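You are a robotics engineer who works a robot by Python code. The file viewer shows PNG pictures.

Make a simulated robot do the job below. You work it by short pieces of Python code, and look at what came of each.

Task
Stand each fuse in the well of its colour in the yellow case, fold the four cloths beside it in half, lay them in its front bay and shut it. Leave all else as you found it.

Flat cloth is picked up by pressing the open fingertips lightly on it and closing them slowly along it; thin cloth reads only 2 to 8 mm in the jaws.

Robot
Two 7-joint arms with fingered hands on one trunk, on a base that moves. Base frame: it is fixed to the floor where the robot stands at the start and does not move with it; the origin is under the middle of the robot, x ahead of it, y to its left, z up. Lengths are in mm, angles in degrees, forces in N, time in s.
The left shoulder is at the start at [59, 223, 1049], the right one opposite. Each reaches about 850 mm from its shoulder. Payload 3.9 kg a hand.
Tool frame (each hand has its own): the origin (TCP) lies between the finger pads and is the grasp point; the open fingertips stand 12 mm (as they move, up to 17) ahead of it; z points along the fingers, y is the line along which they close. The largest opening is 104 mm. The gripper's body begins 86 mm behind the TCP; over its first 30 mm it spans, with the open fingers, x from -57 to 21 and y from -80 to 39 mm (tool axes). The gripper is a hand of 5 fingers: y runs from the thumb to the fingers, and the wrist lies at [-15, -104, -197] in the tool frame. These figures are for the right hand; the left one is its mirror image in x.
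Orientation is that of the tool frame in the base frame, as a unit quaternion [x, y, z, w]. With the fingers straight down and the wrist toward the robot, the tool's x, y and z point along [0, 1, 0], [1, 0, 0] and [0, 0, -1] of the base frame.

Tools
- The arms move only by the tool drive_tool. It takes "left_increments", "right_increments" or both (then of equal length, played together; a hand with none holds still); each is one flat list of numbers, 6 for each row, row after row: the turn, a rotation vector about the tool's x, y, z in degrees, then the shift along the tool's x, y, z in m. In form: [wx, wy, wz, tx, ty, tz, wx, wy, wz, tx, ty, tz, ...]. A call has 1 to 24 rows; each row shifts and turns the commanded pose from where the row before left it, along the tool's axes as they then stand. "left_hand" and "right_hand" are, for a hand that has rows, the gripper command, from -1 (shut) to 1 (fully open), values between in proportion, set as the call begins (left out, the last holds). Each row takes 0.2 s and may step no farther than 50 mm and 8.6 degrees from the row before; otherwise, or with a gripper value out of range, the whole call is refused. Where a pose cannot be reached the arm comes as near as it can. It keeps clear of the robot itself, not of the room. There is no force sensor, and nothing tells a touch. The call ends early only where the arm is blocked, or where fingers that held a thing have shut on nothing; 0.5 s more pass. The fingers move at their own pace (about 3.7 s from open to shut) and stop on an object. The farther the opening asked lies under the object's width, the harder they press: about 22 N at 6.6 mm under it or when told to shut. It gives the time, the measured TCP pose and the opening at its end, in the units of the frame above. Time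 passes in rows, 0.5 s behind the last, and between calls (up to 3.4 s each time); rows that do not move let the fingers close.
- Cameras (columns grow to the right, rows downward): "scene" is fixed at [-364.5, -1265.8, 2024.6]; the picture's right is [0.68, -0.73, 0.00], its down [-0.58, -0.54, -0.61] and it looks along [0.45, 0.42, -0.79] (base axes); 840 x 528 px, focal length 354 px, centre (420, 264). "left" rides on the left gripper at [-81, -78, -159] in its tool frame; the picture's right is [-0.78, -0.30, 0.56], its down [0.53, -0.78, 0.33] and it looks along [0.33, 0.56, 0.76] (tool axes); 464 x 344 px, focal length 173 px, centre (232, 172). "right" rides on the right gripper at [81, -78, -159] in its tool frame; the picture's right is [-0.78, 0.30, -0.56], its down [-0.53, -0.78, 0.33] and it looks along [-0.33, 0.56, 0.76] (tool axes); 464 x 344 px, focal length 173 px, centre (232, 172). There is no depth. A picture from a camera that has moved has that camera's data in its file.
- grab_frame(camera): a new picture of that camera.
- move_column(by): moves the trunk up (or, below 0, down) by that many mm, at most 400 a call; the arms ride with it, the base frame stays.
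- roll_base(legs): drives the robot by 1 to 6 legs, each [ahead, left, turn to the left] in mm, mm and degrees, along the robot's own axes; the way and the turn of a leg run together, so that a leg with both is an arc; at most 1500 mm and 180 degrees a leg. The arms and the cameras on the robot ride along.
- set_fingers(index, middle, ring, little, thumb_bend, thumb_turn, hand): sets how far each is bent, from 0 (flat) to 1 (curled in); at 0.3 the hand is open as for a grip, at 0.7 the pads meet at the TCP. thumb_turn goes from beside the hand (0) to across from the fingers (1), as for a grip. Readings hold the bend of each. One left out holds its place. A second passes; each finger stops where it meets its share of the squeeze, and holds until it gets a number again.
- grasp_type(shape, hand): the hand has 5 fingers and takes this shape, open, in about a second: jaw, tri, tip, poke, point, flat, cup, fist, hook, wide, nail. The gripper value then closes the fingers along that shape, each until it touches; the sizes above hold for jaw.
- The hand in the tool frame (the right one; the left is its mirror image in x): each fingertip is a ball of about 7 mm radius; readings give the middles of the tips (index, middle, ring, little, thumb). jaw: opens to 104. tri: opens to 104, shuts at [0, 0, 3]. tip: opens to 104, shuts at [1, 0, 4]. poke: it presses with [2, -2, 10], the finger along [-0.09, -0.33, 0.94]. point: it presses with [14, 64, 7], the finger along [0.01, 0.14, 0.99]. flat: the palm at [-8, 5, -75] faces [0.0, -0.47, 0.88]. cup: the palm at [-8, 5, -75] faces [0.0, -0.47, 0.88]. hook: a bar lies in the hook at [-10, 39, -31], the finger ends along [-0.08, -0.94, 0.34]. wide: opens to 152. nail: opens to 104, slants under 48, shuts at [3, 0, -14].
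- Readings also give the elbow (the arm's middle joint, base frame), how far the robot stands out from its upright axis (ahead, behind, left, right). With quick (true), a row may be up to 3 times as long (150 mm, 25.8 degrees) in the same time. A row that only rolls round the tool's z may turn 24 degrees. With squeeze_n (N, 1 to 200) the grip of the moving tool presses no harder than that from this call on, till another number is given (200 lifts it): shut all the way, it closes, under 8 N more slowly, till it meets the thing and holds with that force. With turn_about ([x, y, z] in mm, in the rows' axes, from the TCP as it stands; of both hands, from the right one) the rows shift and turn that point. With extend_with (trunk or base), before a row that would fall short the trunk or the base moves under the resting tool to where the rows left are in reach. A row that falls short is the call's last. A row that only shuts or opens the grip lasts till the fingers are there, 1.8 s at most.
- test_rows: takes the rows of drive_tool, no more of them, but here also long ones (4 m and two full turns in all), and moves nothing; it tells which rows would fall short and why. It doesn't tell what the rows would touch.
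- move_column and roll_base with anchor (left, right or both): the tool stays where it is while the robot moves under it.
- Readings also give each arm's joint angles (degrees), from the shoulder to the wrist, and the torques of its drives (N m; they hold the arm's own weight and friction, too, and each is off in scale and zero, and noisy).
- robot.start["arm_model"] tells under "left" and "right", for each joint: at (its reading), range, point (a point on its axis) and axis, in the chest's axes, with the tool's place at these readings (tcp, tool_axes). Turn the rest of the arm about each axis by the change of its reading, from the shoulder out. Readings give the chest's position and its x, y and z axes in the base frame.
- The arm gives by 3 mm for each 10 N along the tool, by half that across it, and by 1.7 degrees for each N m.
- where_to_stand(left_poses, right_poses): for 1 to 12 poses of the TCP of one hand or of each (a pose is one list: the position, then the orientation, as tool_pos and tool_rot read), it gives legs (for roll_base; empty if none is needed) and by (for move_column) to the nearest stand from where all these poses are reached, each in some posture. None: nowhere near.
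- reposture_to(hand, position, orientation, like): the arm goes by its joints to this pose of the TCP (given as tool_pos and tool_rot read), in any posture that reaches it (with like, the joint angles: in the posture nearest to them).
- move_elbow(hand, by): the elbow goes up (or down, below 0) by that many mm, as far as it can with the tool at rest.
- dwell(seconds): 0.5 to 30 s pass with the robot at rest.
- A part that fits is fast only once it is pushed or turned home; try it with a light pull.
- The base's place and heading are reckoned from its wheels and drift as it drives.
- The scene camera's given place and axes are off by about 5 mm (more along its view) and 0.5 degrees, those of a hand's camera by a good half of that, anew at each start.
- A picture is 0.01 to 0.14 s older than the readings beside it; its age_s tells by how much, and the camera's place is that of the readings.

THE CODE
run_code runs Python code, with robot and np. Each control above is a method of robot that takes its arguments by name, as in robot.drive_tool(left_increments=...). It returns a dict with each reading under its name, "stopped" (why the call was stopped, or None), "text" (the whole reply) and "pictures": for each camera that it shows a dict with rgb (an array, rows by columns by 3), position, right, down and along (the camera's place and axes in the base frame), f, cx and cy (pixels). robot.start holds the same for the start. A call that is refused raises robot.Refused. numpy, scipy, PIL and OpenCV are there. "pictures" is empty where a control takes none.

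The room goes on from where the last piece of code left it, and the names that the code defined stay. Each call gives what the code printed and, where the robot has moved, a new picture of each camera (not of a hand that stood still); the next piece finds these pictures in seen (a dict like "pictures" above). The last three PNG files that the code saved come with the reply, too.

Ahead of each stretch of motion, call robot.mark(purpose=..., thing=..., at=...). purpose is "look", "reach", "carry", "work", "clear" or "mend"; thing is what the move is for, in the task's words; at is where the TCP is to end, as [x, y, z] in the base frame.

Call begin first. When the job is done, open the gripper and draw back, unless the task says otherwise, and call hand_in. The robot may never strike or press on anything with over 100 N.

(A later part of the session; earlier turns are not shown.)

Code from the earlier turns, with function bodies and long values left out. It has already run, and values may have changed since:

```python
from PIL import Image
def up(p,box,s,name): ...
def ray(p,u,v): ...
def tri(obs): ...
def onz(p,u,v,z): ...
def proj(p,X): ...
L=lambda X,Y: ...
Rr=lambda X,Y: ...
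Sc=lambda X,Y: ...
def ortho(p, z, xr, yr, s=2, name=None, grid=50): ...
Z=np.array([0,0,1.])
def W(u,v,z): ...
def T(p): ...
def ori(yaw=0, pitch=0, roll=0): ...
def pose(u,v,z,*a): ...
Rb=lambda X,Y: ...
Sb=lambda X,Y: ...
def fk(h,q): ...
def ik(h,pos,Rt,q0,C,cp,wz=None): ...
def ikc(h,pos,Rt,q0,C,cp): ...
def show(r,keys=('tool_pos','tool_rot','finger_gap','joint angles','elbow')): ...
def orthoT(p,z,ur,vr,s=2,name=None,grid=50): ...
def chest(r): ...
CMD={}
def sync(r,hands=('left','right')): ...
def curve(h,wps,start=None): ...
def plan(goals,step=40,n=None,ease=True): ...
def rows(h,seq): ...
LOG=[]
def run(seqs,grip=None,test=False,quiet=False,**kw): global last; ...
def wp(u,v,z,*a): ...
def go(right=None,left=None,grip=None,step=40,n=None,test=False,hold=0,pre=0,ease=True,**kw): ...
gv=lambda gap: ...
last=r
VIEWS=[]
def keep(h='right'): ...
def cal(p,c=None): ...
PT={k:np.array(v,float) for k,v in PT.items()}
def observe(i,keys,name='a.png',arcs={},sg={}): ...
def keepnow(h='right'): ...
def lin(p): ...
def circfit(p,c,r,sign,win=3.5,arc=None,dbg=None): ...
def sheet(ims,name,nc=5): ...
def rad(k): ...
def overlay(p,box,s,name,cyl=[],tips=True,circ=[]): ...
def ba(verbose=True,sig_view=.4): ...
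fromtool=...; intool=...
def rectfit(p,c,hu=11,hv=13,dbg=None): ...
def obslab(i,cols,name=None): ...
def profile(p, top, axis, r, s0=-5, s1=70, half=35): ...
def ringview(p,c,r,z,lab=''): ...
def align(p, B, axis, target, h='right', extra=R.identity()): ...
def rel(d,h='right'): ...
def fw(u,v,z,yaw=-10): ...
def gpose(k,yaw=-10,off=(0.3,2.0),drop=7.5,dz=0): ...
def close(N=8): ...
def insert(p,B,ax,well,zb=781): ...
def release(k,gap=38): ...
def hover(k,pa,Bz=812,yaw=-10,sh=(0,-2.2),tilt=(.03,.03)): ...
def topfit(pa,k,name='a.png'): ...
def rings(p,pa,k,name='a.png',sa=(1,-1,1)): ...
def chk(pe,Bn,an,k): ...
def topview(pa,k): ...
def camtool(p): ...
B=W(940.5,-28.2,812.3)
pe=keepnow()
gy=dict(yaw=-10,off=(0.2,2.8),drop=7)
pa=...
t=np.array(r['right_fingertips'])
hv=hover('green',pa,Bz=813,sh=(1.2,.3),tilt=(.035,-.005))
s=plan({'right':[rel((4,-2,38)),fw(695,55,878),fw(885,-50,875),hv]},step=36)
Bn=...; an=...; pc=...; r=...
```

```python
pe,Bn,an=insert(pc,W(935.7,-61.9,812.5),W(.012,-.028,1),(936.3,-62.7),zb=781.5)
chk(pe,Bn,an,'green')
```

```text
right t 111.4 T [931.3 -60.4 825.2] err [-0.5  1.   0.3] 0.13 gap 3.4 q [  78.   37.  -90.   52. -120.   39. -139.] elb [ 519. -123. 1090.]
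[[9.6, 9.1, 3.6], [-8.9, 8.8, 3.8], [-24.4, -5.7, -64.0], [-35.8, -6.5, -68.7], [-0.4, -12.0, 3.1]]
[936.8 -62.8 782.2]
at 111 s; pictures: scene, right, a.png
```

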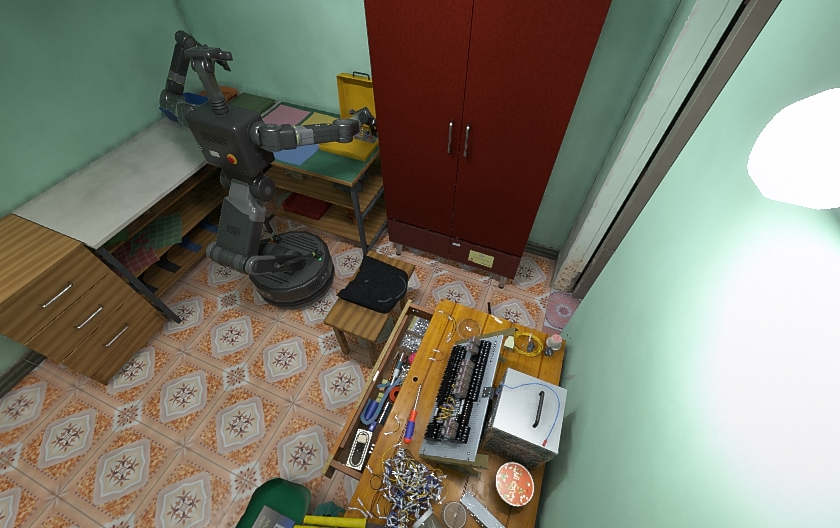

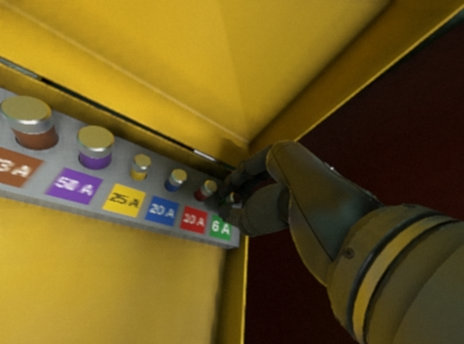

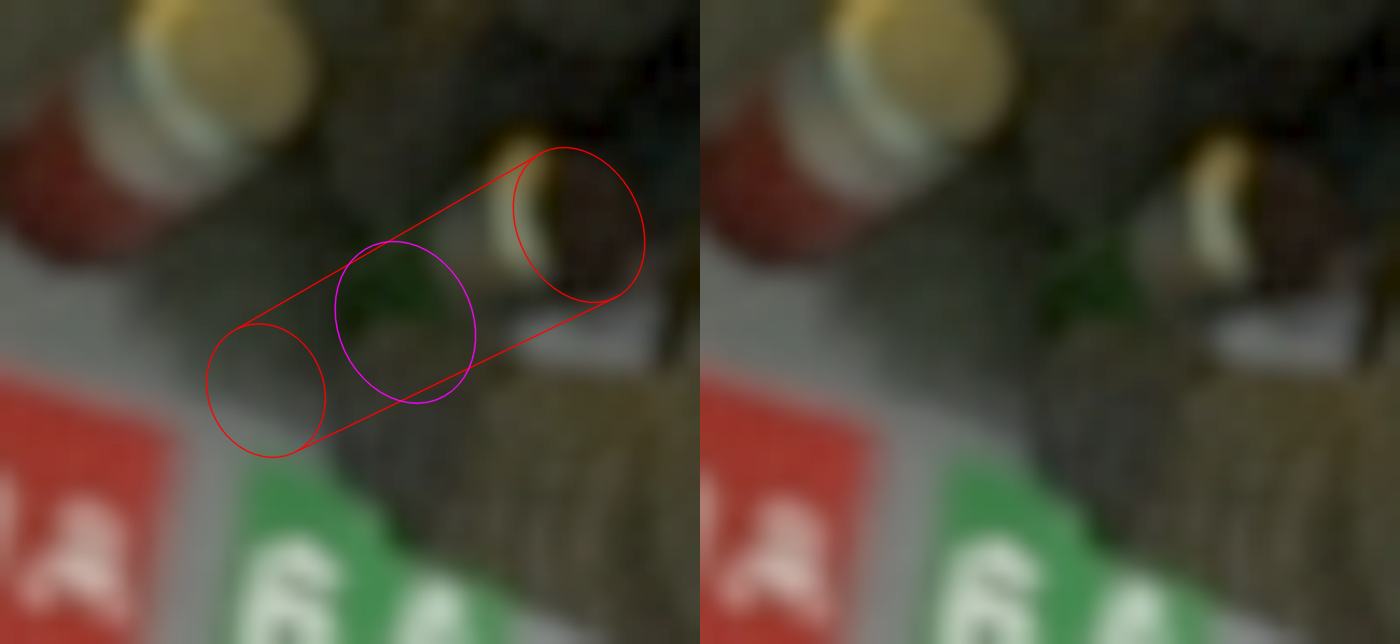

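```python
for i,v in enumerate(VIEWS): print(i,T(v['tcp']).round(0),end='; ')
orthoT(cal(VIEWS[0]),776,(500,1130),(200,820),2,'a.png',20)
sheet([orthoT(cal(VIEWS[i]),776,(500,830),(200,530),2,None,20) for i in (1,18)],'b.png',2)
sheet([orthoT(cal(VIEWS[12]),z,(680,1000),(-120,240),2,None,20) for z in (778,815)],'c.png',2)
```

```text
0 [ 665.  251. 1333.]; 1 [640. 135. 960.]; 2 [633. 126. 863.]; 3 [633. 128. 828.]; 4 [632. 128. 828.]; 5 [932. 186. 867.]; 6 [929. 190. 862.]; 7 [929. 190. 835.]; 8 [929. 189. 833.]; 9 [572. 114. 827.]; 10 [929. 149. 864.]; 11 [929. 150. 835.]; 12 [631.  18. 827.]; 13 [929. 111. 864.]; 14 [931. 111. 834.]; 15 [617. -47. 828.]; 16 [931.  72. 865.]; 17 [931.  73. 835.]; 18 [579. 214. 819.]; 19 [579. 215. 819.]; 20 [931.  37. 858.]; 21 [931.  36. 826.]; 22 [791. 332. 819.]; 23 [931.   4. 857.]; 24 [929.   4. 825.]; 25 [747. 497. 820.]; 26 [933. -28. 857.]; 27 [929. -30. 854.]; 28 [929. -29. 826.]; 29 [625.  88. 818.]; 30 [931. -61. 856.]; 31 [931. -60. 825.];
at 111 s; pictures: a.png, b.png, c.png
```

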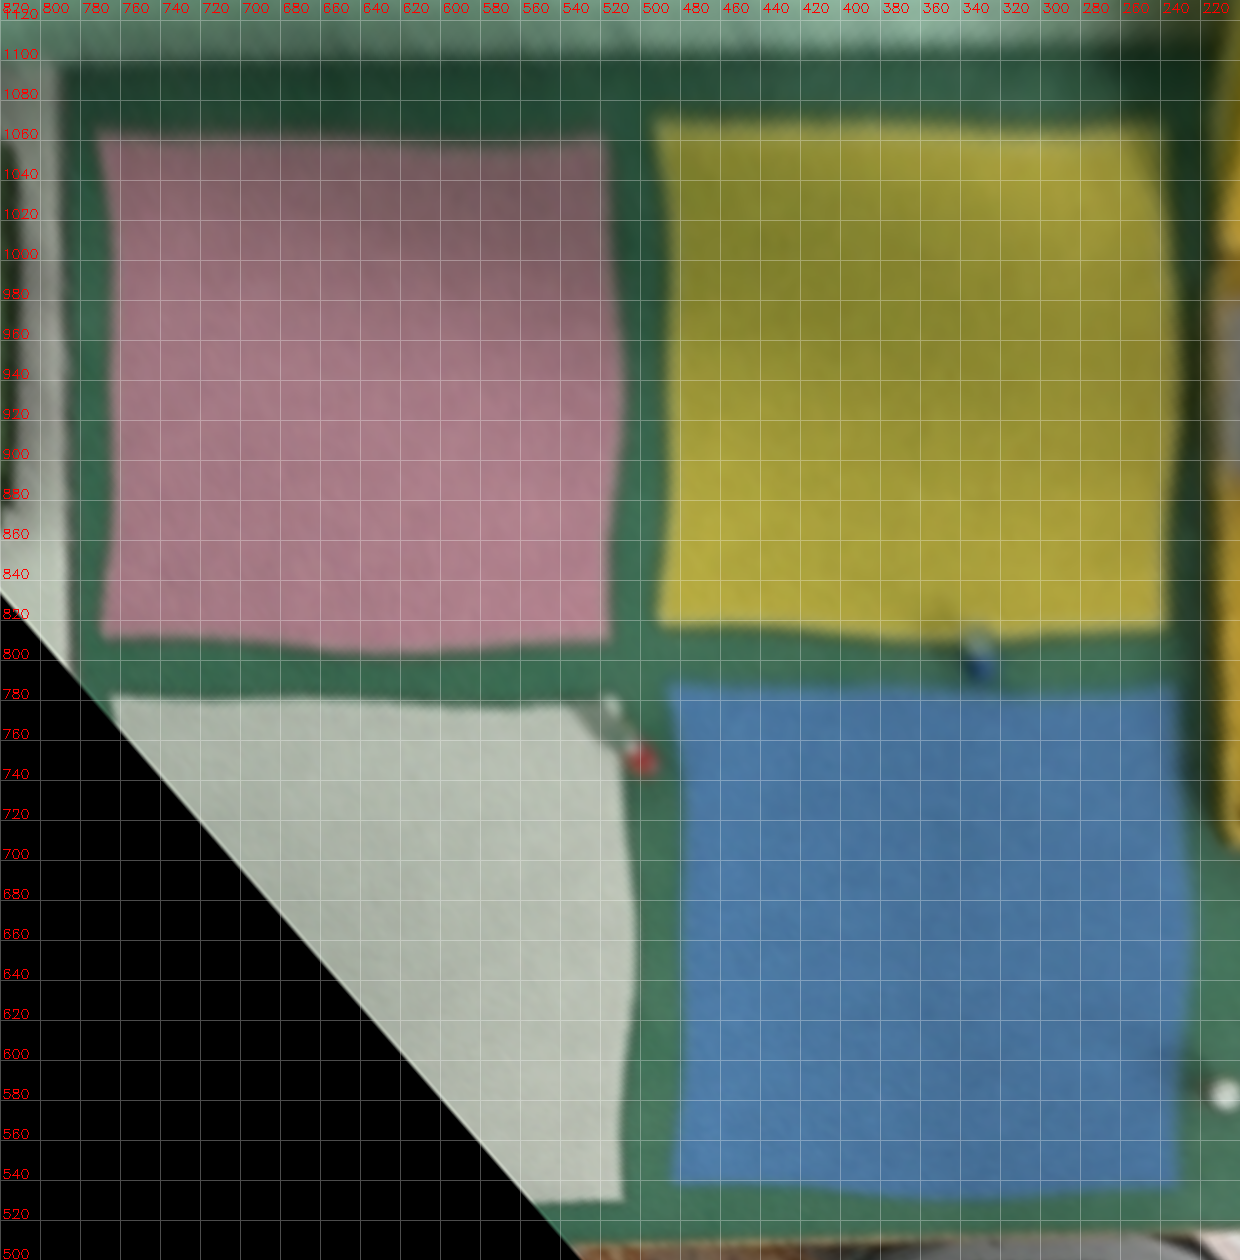

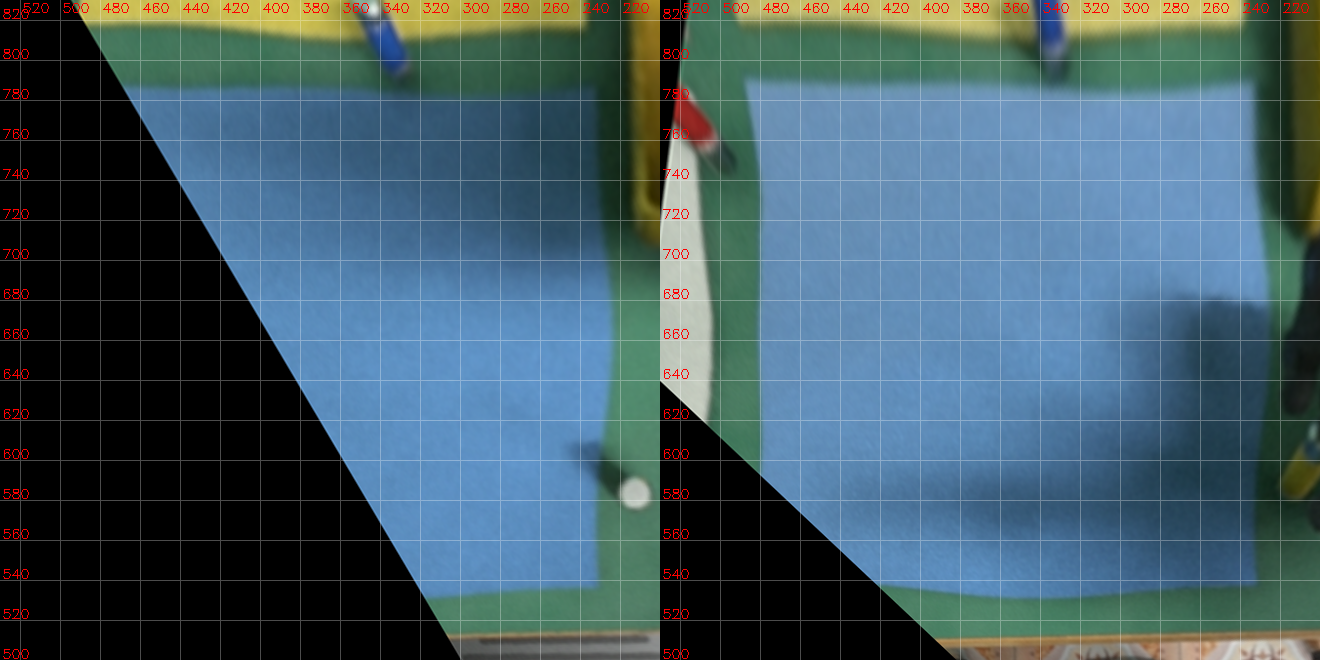

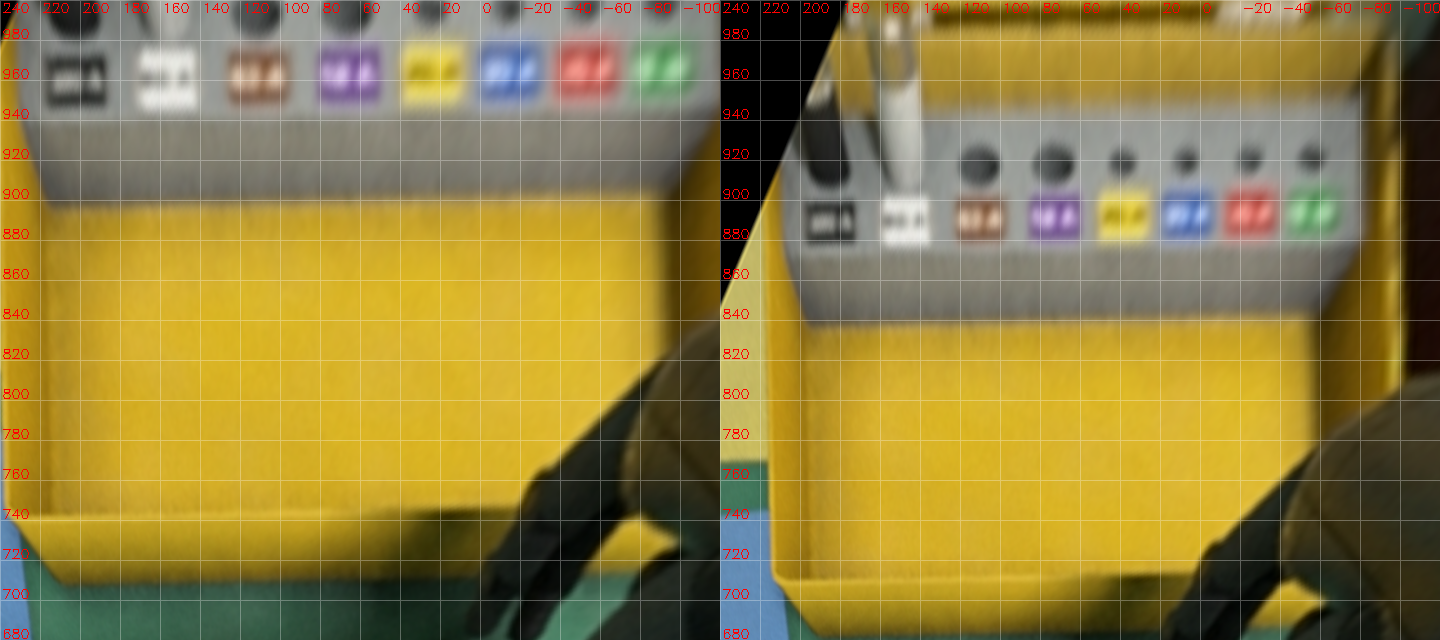

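```python
r=release('green',28)
sync(last,['left'])
robot.mark(purpose='reach',thing='blue cloth',at=list(W(661,260,786)))
r=run(plan({'right':[rel((-3,0,36)),fw(860,0,910,-6),wp(690,235,985,12)],'left':[(CMD['left'][0]+W(0,-15,-8),CMD['left'][1]),wp(666,640,1090,-4),wp(670,470,985,-12)]},step=42))
r=robot.grasp_type(shape='jaw',hand='right')
r=robot.move_column(by=-110);last=r;sync(r);show(r);print(r['chest position'],r['chest axes'],r['trunk travel left (down, up)'])
pr=keepnow('right');pl=keepnow('left')
```

```text
right t 113.2 T [931.2 -61.  825.3] err [-0.6  0.4  0.4] 0.33 gap 32.5 q [  78.   37.  -90.   52. -120.   39. -139.] elb [ 521. -122. 1090.]
right t 116.8 T [689.2 235.1 985.8] err [-0.8  0.1  0.8] 0.33 gap 26.6 q [  94.   32.  -88.  117. -122.   82. -105.] elb [ 542. -101. 1171.]
left t 116.8 T [668.7 469.7 985.9] err [-1.3 -0.3  0.9] 0.16 gap 103.8 q [ 54.  46. -37. 127.  51. -97.  43.] elb [ 443.  730. 1025.]
t 119.8 stopped None
left T [668.2 469.7 877.5] gap 103.8 q [57.0, 44.7, -30.5, 134.5, 51.6, -104.5, 44.6] elbow [472. 727. 891.]
right T [688.7 235.  876.6] gap 95.0 q [98.6, 32.9, -81.8, 124.2, -123.4, 89.2, -102.1] elbow [ 578. -104. 1038.]
[146.6, 345.7, 1049.3] [[0.9281, 0.3269, -0.1784], [-0.3323, 0.9432, -0.0006], [0.1681, 0.0598, 0.984]] [-168.0, 223.0]
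at 120 s; pictures: scene, right, left
```

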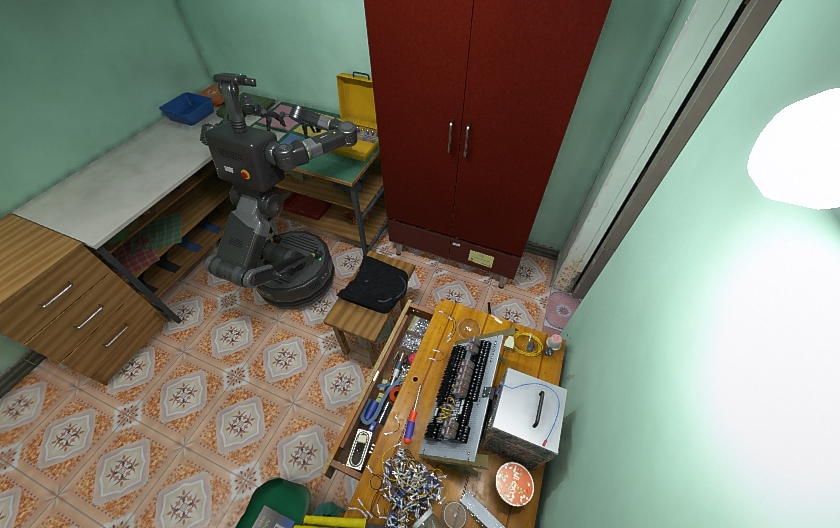

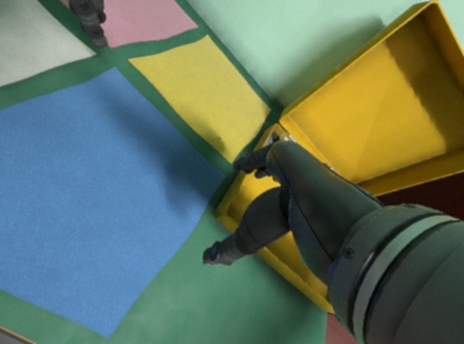

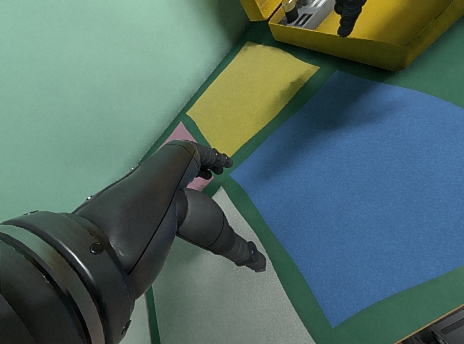

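```python
sheet([orthoT(cal(p_),776,(500,830),(200,530),2,None,20) for p_ in (pl,pr)],'a.png',2)
r=robot.move_elbow(hand='left',by=110);last=r;show(r);sync(r,['left'])
g=dict(right=[(668,256,830,12),(662.3,260,796,12)],left=[(664,453,830,-12),(663.3,450,796,-12)])
r=go(**g,test=True)
r=go(**g,n=9,grip={'right':gv(40),'left':gv(40)},squeeze_n=200)
print(r['left_fingertips'],r['right_fingertips'],r['left_joint torques'],r['right_joint torques'])
pr=keepnow('right');pl=keepnow('left')
```

```text
t 123.9 stopped None
left T [668.9 470.2 876. ] gap 103.8 q [82.5, 59.9, -62.7, 134.3, 60.2, -84.9, 57.4] elbow [459. 778. 998.]
right T [689.5 235.7 875.3] gap 95.0 q [98.4, 32.8, -81.9, 124.0, -123.6, 89.0, -102.1] elbow [ 578. -103. 1037.]
4 rows: every row is in reach
left fingertips at the last pose, as now bent (base frame): [[539.0, 642.0, 793.0], [538.0, 659.0, 792.0], [537.0, 676.0, 796.0], [532.0, 690.0, 815.0], [422.0, 634.0, 794.0]]
right fingertips at the last pose, as now bent (base frame): [[586.0, 496.0, 791.0], [598.0, 483.0, 791.0], [606.0, 469.0, 795.0], [613.0, 455.0, 814.0], [491.0, 433.0, 794.0]]
left t 126.4 T [662.8 449.6 795.6] err [-0.5 -0.4 -0.4] 0.03 gap 39.9 q [ 72.  57. -69. 135.  44. -80.  62.] elb [459. 767. 957.]
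right t 126.4 T [663.  260.4 794.6] err [ 0.7  0.4 -1.4] 0.16 gap 39.8 q [  90.   28.  -91.  126. -137.   88.  -94.] elb [586. -78. 992.]
[[-5.7, 26.9, 4.6], [10.6, 27.3, 3.8], [27.0, 27.4, 0.2], [42.4, 30.4, -12.7], [-0.6, -28.0, 3.2]] [[6.6, 26.8, 3.6], [-11.4, 26.8, 3.8], [-27.1, 26.5, -0.3], [-42.8, 30.9, -12.5], [0.2, -27.9, 2.9]] [11.99, 2.23, 6.73, 1.54, -0.63, 0.65, -0.08] [10.02, 0.65, 4.14, 0.38, -0.83, -0.06, -0.13]
at 126 s; pictures: scene, right, left, a.png
```

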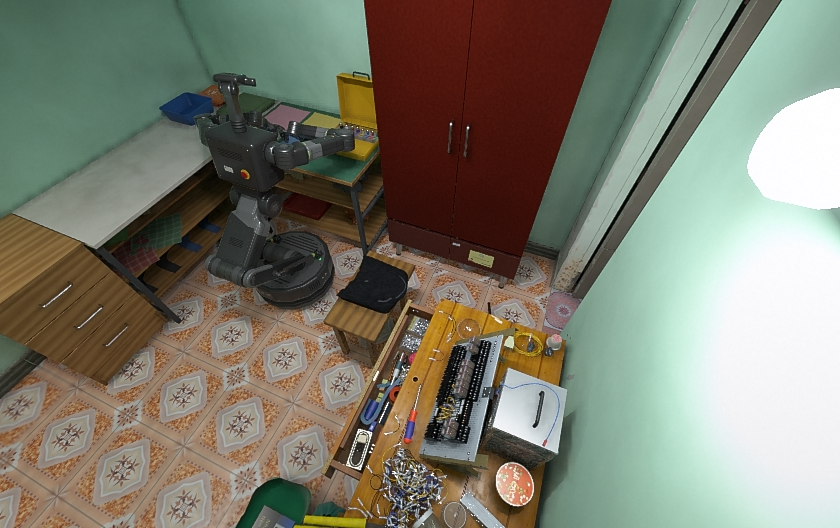

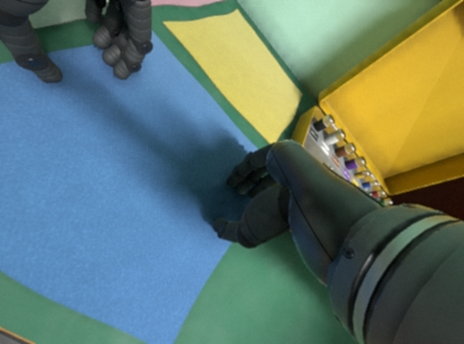

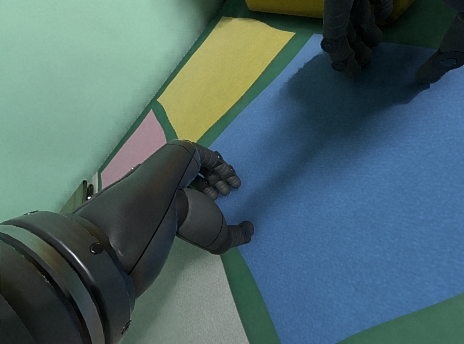

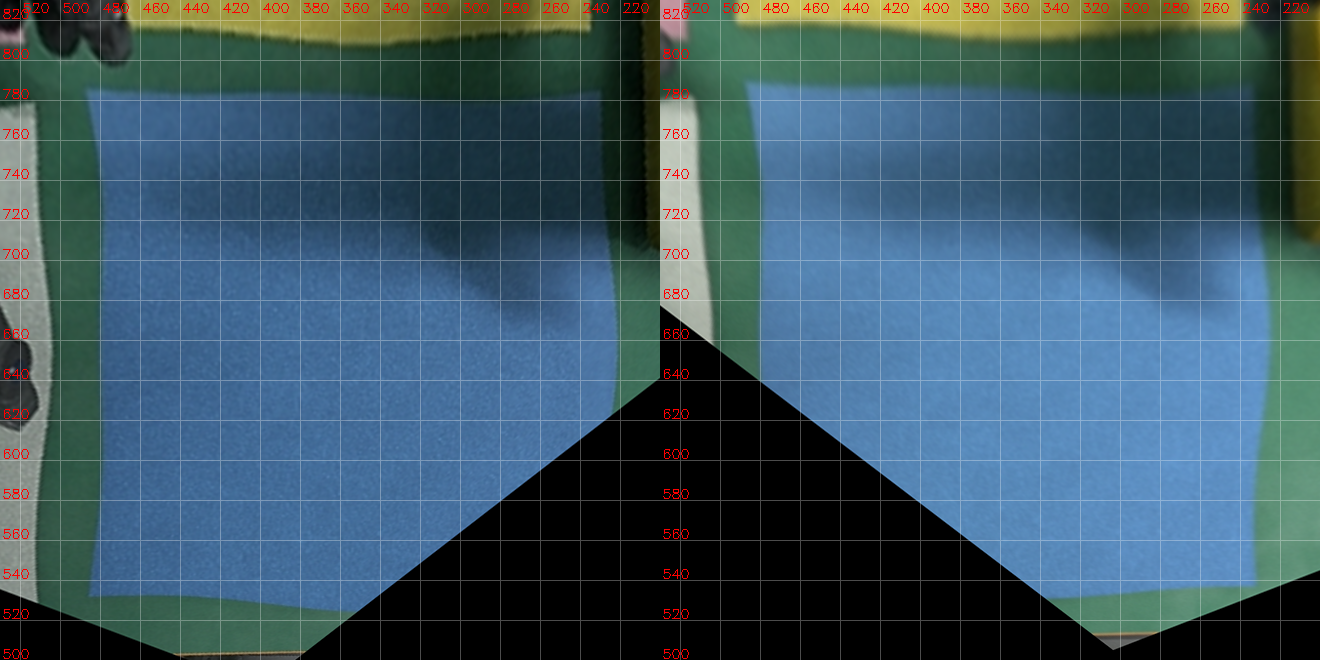

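```python
def tq(r): print('torq L',r['left_joint torques'],'R',r['right_joint torques']);print('tips L',r['left_fingertips'],'\ntips R',r['right_fingertips'])
def force(r,r0,h):
    # outside force on the hand from the change of the drive torques (table frame)
    Cc,_=chest(r);t,Rm,P,A=fk(h,r[h+'_joint angles']);J=np.array([np.cross(A[i],(t-P[i])/1000) for i in range(7)])
    dt=np.array(r[h+'_joint torques'])-np.array(r0[h+'_joint torques'])
    return T(Cc@np.linalg.lstsq(J,-dt,rcond=None)[0]).round(1)
r0=last
r=go(right=[(658.3,260,786.5,12)],left=[(659.5,450,785.7,-12)],n=3);tq(r)
print(force(r,r0,'left'),force(r,r0,'right'))
pr=keepnow('right');pl=keepnow('left')
up(pl,(170,0,464,270),4,'a.png');up(pr,(0,0,300,270),4,'b.png')
```

```text
left t 127.6 T [661.5 449.8 792.5] err [ 2.  -0.2  6.8] 0.53 gap 40.6 q [ 71.  57. -70. 135.  42. -80.  62.] elb [457. 768. 955.]
right t 127.6 T [660.8 260.1 792.4] err [2.5 0.1 5.9] 0.47 gap 40.9 q [  90.   28.  -91.  126. -138.   89.  -93.] elb [586. -78. 990.]
torq L [6.58, 1.53, 1.75, 1.46, 1.03, -0.04, -0.13] R [5.98, -0.54, 0.93, 0.86, 1.67, -0.15, -0.11]
tips L [[-6.6, 27.4, 3.1], [11.1, 28.1, 4.0], [27.0, 27.4, 0.2], [42.4, 30.4, -12.7], [0.5, -26.5, 2.6]] 
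tips R [[6.3, 27.5, 4.2], [-10.4, 28.4, 4.0], [-27.1, 26.5, -0.3], [-42.8, 30.9, -12.5], [0.1, -27.0, 2.8]]
[ 2.9  1.8 12.7] [ 3.9 -1.3  8.6]
at 128 s; pictures: scene, left, a.png, b.png
```

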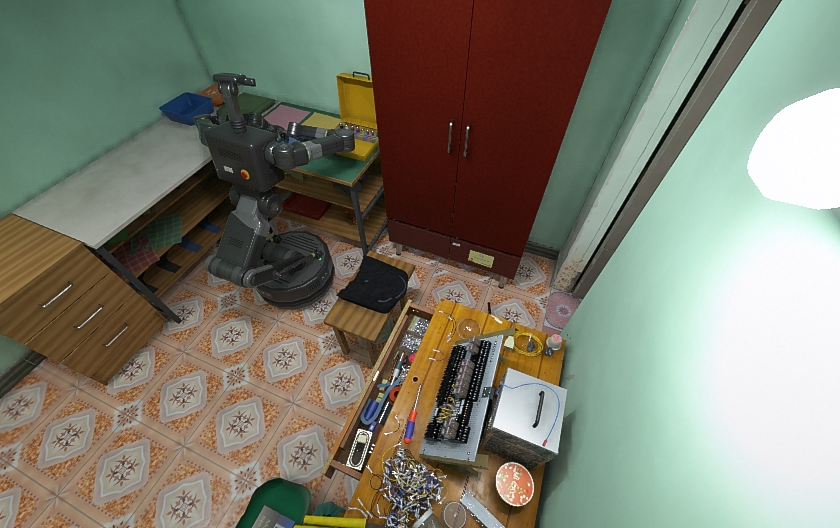

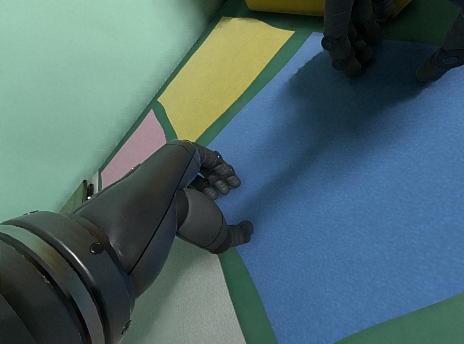

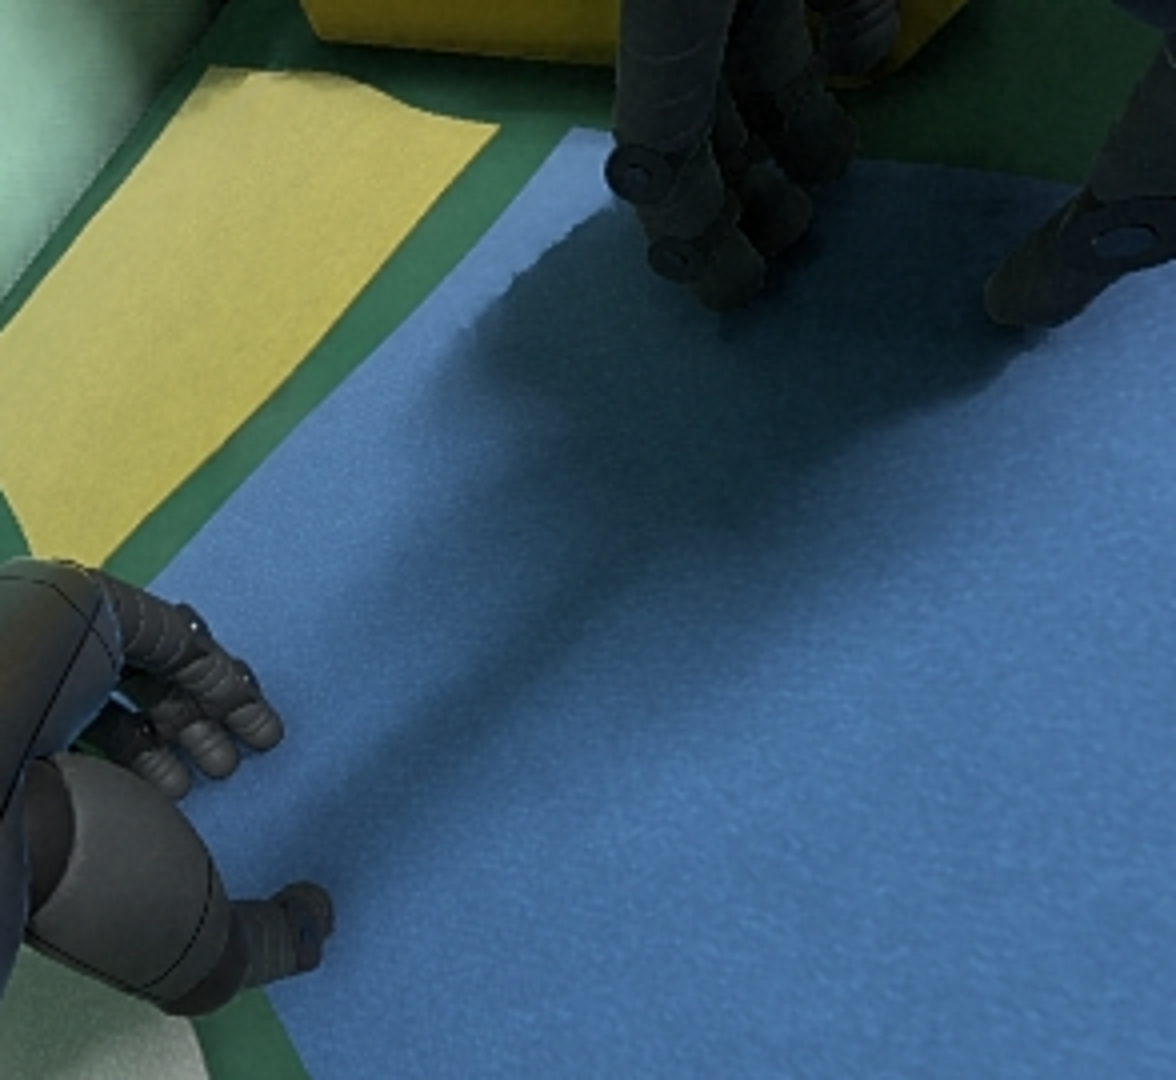

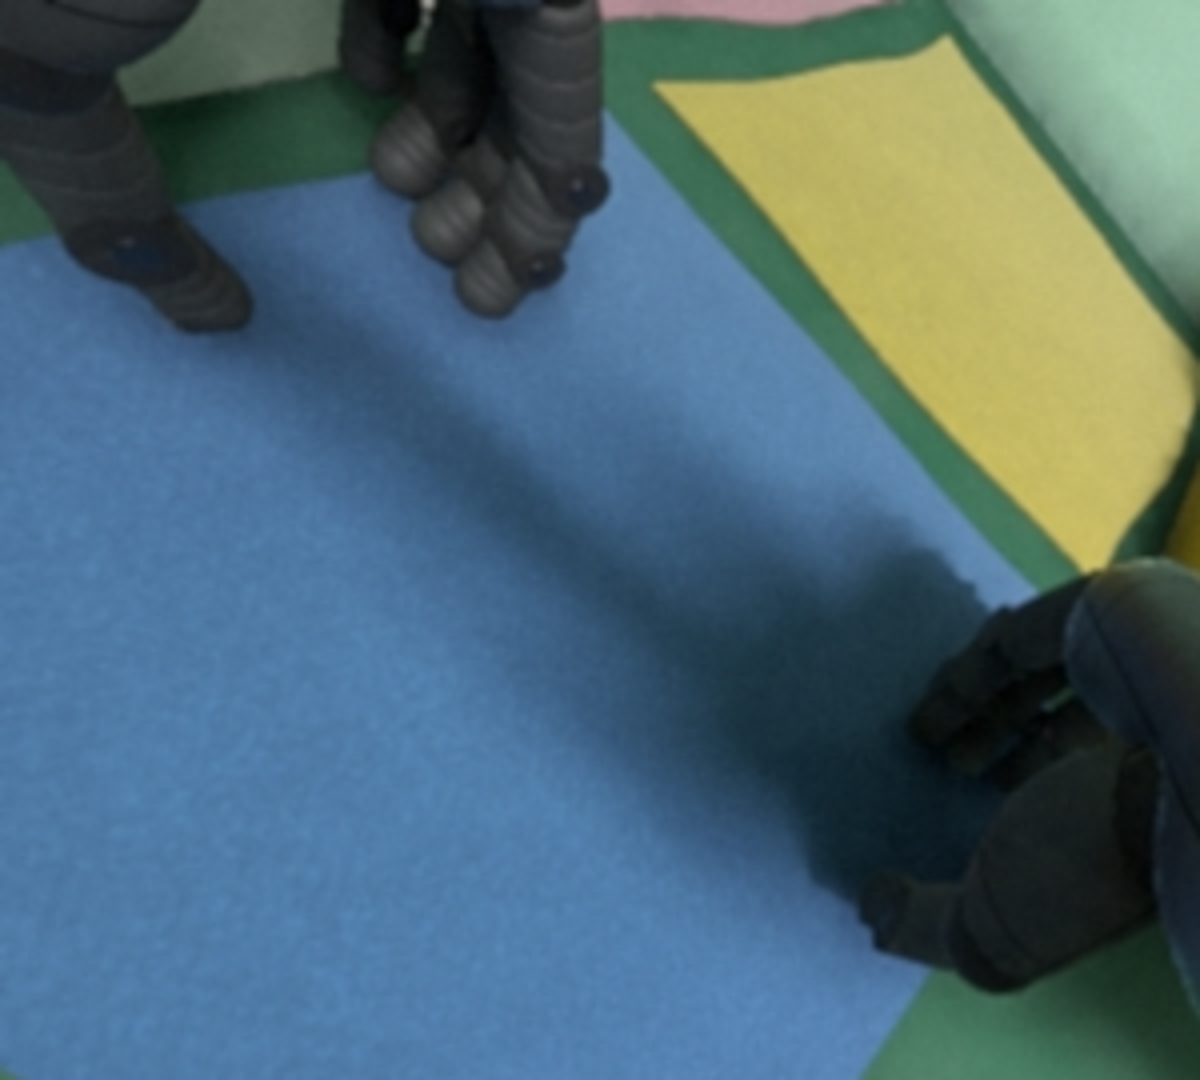

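```python
robot.mark(purpose='work',thing='blue cloth',at=list(W(659,260,792)))
r=go(right=[(658.6,260,790.5,12)],left=[(659.6,450,789.8,-12)],n=1,hold=2,grip={'right':gv(22),'left':gv(22)});tq(r)
print(force(r,r0,'left'),force(r,r0,'right'))
pl=keepnow('left');up(pl,(170,0,464,270),4,'a.png')
r=go(right=[(658.6,260,790.5,12)],left=[(659.6,450,789.8,-12)],n=1,hold=2,grip={'right':-1,'left':-1});tq(r)
print(force(r,r0,'left'),force(r,r0,'right'))
pr=keepnow('right');pl=keepnow('left')
up(pl,(170,0,464,270),4,'b.png');up(pr,(0,0,300,270),4,'c.png')
```

```text
left t 128.7 T [661.6 449.5 792.2] err [ 2.  -0.5  2.4] 0.34 gap 26.1 q [ 71.  57. -69. 135.  43. -80.  62.] elb [457. 768. 955.]
right t 128.7 T [660.4 260.6 790.5] err [1.8 0.6 0. ] 0.26 gap 22.9 q [  90.   28.  -91.  126. -138.   89.  -93.] elb [586. -78. 989.]
torq L [9.09, 3.19, 4.16, 1.99, -0.01, -0.05, -0.02] R [8.87, 0.18, 3.1, 0.39, 0.19, 0.32, -0.16]
tips L [[-6.4, 10.0, 1.4], [11.5, 25.2, 2.9], [26.8, 17.8, 0.0], [43.5, 19.4, -12.6], [-1.8, -5.8, -1.0]] 
tips R [[5.2, 11.1, 2.7], [-10.5, 13.9, 1.1], [-27.4, 15.7, -0.4], [-41.4, 16.9, -11.5], [1.4, -0.8, -2.9]]
[ 4.3 -2.   4.5] [1.4 0.  2.5]
STOPPED t: 132.1
left_tool_pos: [477.5, 639.3, 794.0]
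left_tool_rot: [0.663, 0.748, 0.001, 0.001]
left_finger_gap: 0.0
left_shape: jaw
left_bend: [0.71, 0.7, 0.72, 0.72, 0.7, 1.0]
left_fingertips: [[-7.4, 1.2, 3.7], [11.8, 5.9, 5.2], [27.3, 0.3, 1.3], [42.7, 1.6, -11.7], [3.1, 0.6, 2.1]]
left_joint angles: [71.0, 57.3, -69.2, 135.4, 43.4, -80.0, 62.5]
left_joint torques: [9.92, 3.41, 4.75, 1.24, -0.57, 0.12, -0.03]
left_elbow: [182.0, 875.0, 956.0]
right_tool_pos: [538.6, 460.5, 792.3]
right_tool_rot: [0.493, 0.87, 0.0, 0.002]
right_finger_gap: 0.0
right_shape: jaw
right_bend: [0.7, 0.7, 0.71, 0.71, 0.7, 1.0]
right_fingertips: [[6.1, 5.8, 4.3], [-11.2, 8.9, 2.7], [-27.0, 4.8, 1.2], [-42.6, 6.8, -12.2], [-2.4, 3.3, 0.2]]
right_joint angles: [90.0, 28.0, -91.0, 126.4, -137.8, 88.8, -93.0]
right_joint torques: [9.77, -0.23, 4.13, 0.4, -0.85, 0.09, -0.06]
right_elbow: [579.0, 117.0, 990.0]
left joints allow a turn about the tool's z of: [230.0, -100.0]
right joints allow a turn about the tool's z of: [290.0, -60.0]
trunk travel left (down, up): [-169.0, 223.0]
robot x, y, heading: [124.4, 339.4, 19.7]
stands out: [480.0, 430.0, 560.0, 420.0]
chest position: [146.3, 345.4, 1049.8]
chest axes: [[0.9283, 0.3268, -0.1775], [-0.3322, 0.9432, -0.0004], [0.1673, 0.0593, 0.9841]]
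stopped in row 1 (left hand): the held thing left the tool; the commanded pose is now the measured one
left t 132.1 T [659.6 449.  794. ] err [0. 0. 0.] 0.0 gap 0.0 q [ 71.  57. -69. 135.  43. -80.  62.] elb [457. 768. 956.]
right t 132.1 T [659.2 260.1 792.3] err [0. 0. 0.] 0.0 gap 0.0 q [  90.   28.  -91.  126. -138.   89.  -93.] elb [586. -78. 990.]
torq L [9.92, 3.41, 4.75, 1.24, -0.57, 0.12, -0.03] R [9.77, -0.23, 4.13, 0.4, -0.85, 0.09, -0.06]
tips L [[-7.4, 1.2, 3.7], [11.8, 5.9, 5.2], [27.3, 0.3, 1.3], [42.7, 1.6, -11.7], [3.1, 0.6, 2.1]] 
tips R [[6.1, 5.8, 4.3], [-11.2, 8.9, 2.7], [-27.0, 4.8, 1.2], [-42.6, 6.8, -12.2], [-2.4, 3.3, 0.2]]
[ 1.5 -2.2  4.4] [-0.1 -1.6  0.8]
at 133 s; pictures: scene, right, left, a.png, b.png, c.png
```

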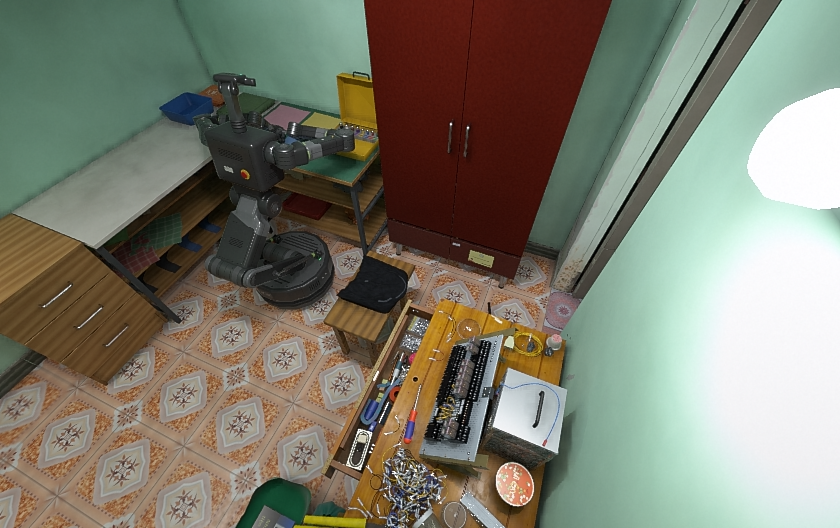

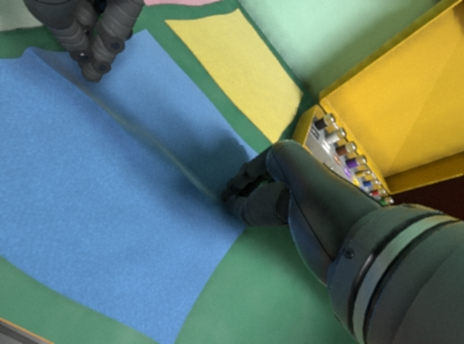

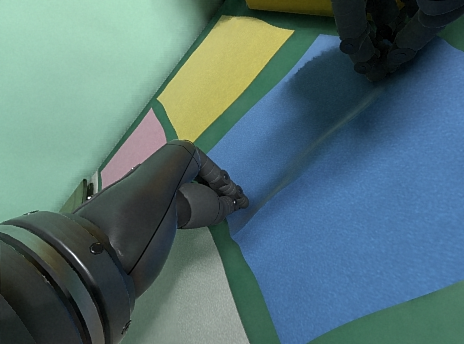

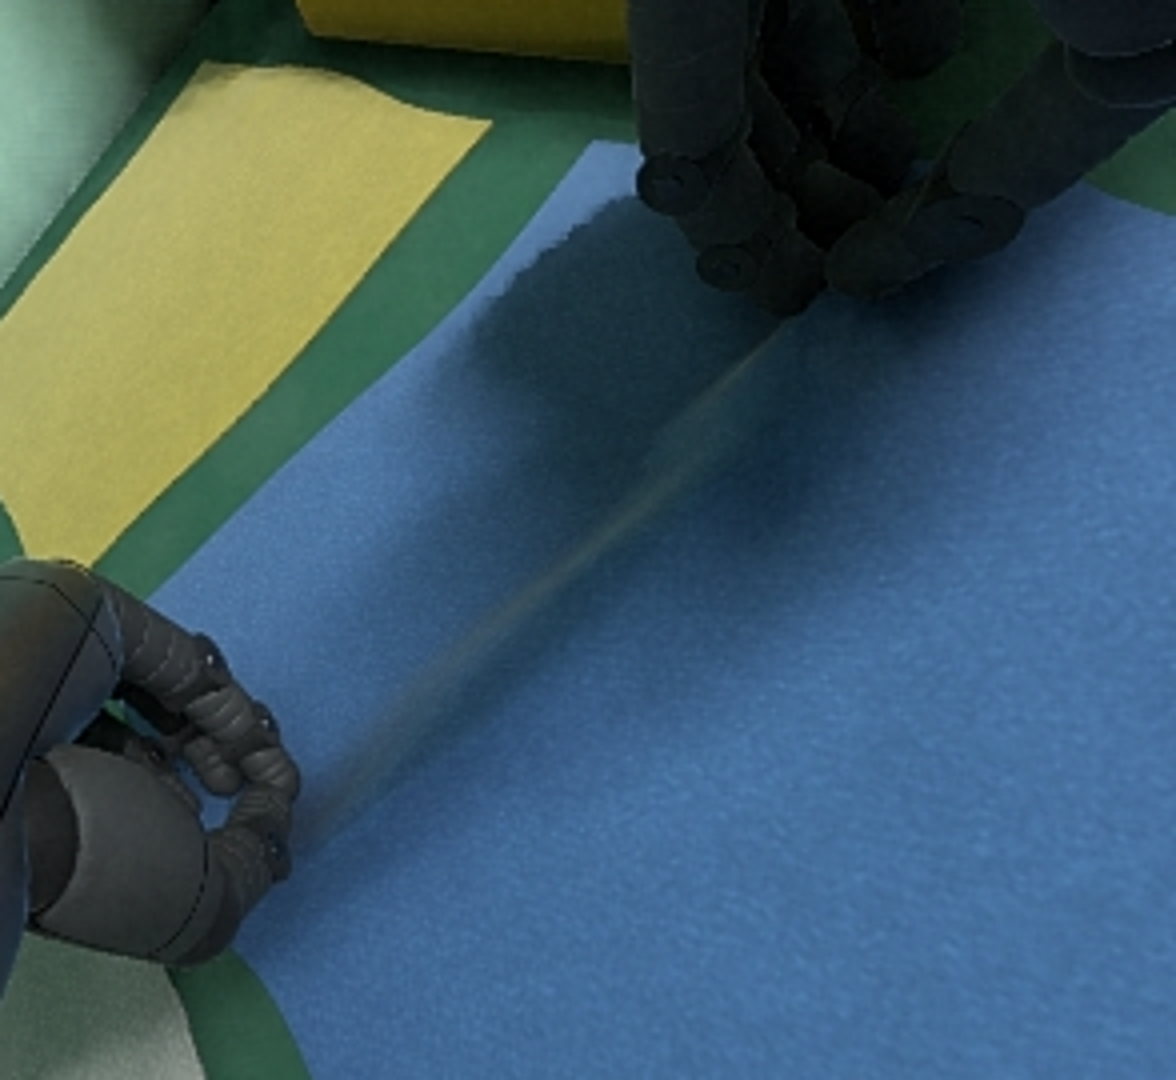

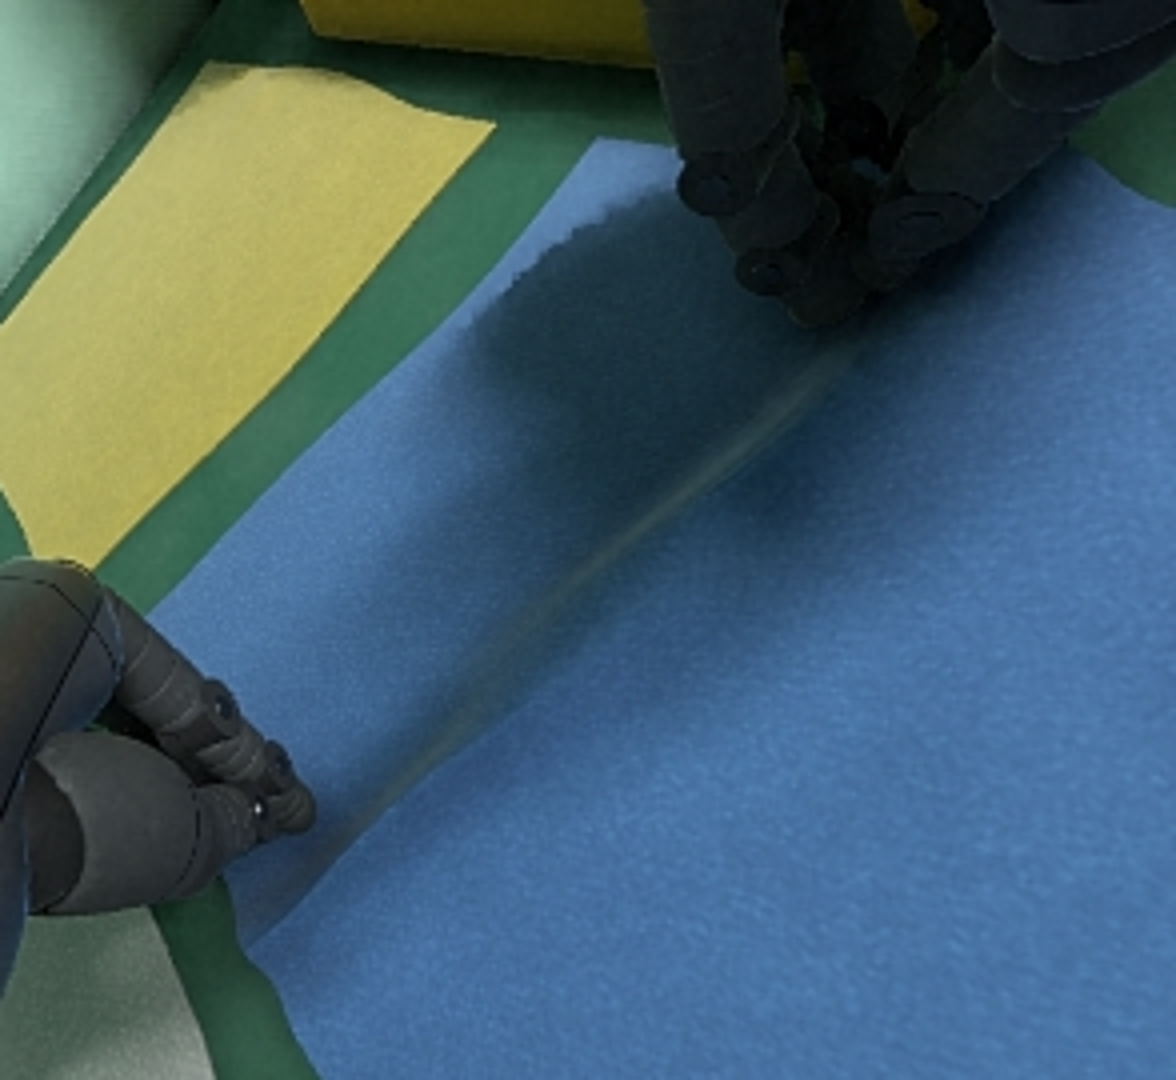

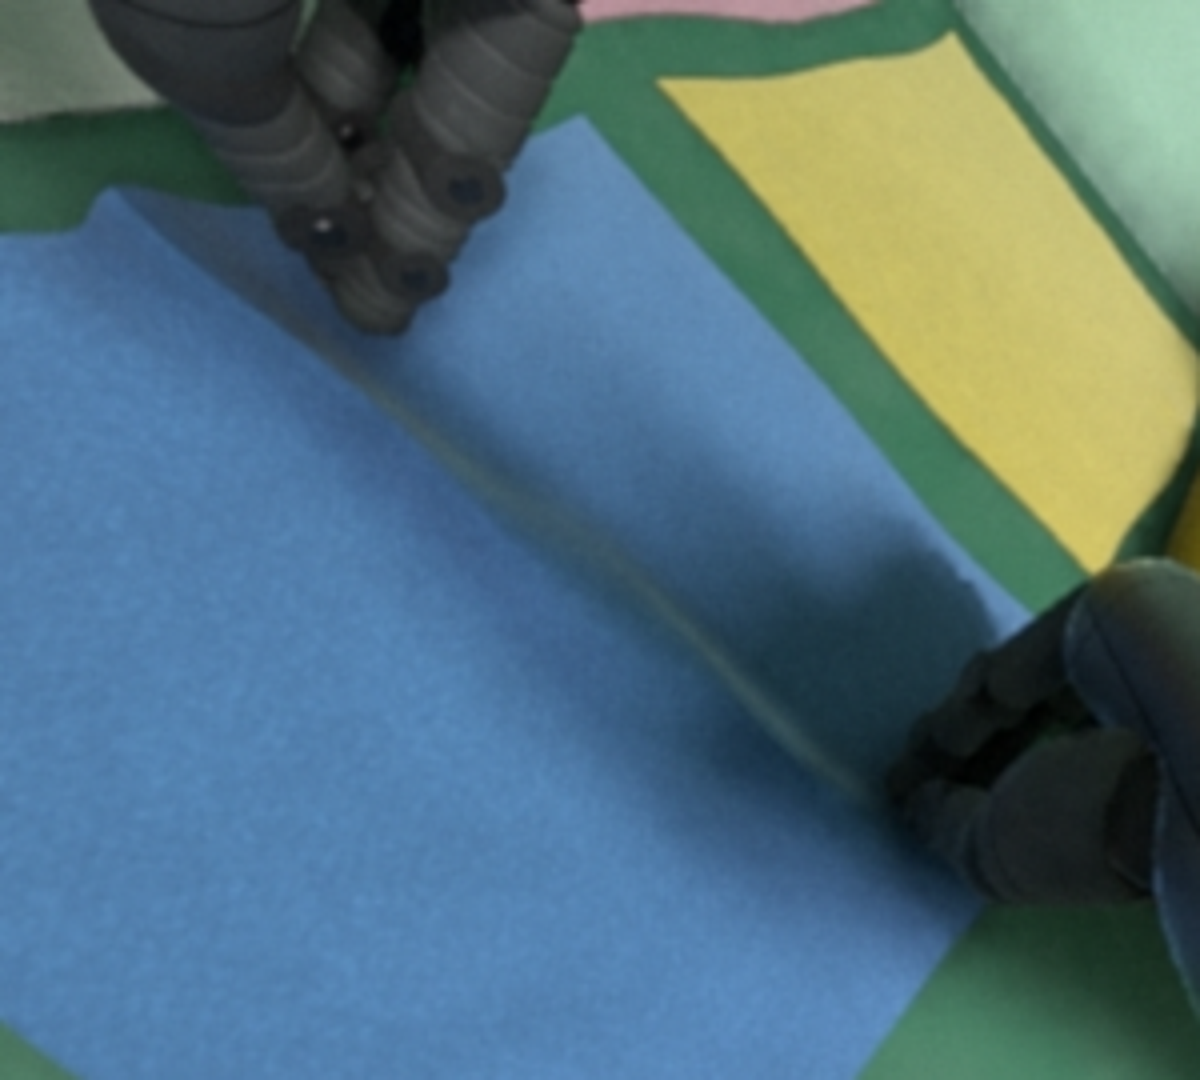

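```python
for r in LOG[-4:]: print(r['t'],r['left_bend'],r['right_bend'],r['left_finger_gap'],r['right_finger_gap'])
print(LOG[-2]['text'][-700:])
sheet([orthoT(cal(p_),776,(500,830),(200,530),2,None,20) for p_ in (pl,pr)],'a.png',2)
def gam(p,box,s,g=.55): return (255*(np.array(Image.fromarray(p['rgb']).crop(box).resize(((box[2]-box[0])*s,(box[3]-box[1])*s),Image.BICUBIC))/255.)**g).astype(np.uint8)
Ls=[v for v in VIEWS if v['h']=='left']
sheet([gam(v,(310,0,464,100),5) for v in Ls[-4:]],'b.png',2)
```

```text
126.4 [0.55, 0.55, 0.55, 0.54, 0.54, 1.0] [0.54, 0.55, 0.55, 0.55, 0.55, 1.0] 39.9 39.8
127.6 [0.54, 0.54, 0.55, 0.54, 0.55, 1.0] [0.54, 0.54, 0.55, 0.55, 0.54, 1.0] 40.6 40.9
128.7 [0.7, 0.57, 0.62, 0.63, 0.64, 1.0] [0.69, 0.66, 0.64, 0.64, 0.85, 1.0] 26.1 22.9
132.1 [0.71, 0.7, 0.72, 0.72, 0.7, 1.0] [0.7, 0.7, 0.71, 0.71, 0.7, 1.0] 0.0 0.0
6, 0.64, 0.64, 0.85, 1.0]
right_fingertips: [[5.2, 11.1, 2.7], [-10.5, 13.9, 1.1], [-27.4, 15.7, -0.4], [-41.4, 16.9, -11.5], [1.4, -0.8, -2.9]]
right_joint angles: [89.8, 27.9, -91.1, 126.2, -138.2, 88.6, -93.0]
right_joint torques: [8.87, 0.18, 3.1, 0.39, 0.19, 0.32, -0.16]
right_elbow: [579.0, 117.0, 989.0]
left joints allow a turn about the tool's z of: [230.0, -100.0]
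right joints allow a turn about the tool's z of: [290.0, -60.0]
trunk travel left (down, up): [-168.0, 223.0]
robot x, y, heading: [124.3, 339.5, 19.7]
stands out: [500.0, 430.0, 560.0, 420.0]
chest position: [146.8, 346.0, 1049.7]
chest axes: [[0.9281, 0.3268, -0.1783], [-0.3323, 0.9432, -0.0007], [0.1679, 0.0599, 0.984]]
at 133 s; pictures: a.png, b.png
```

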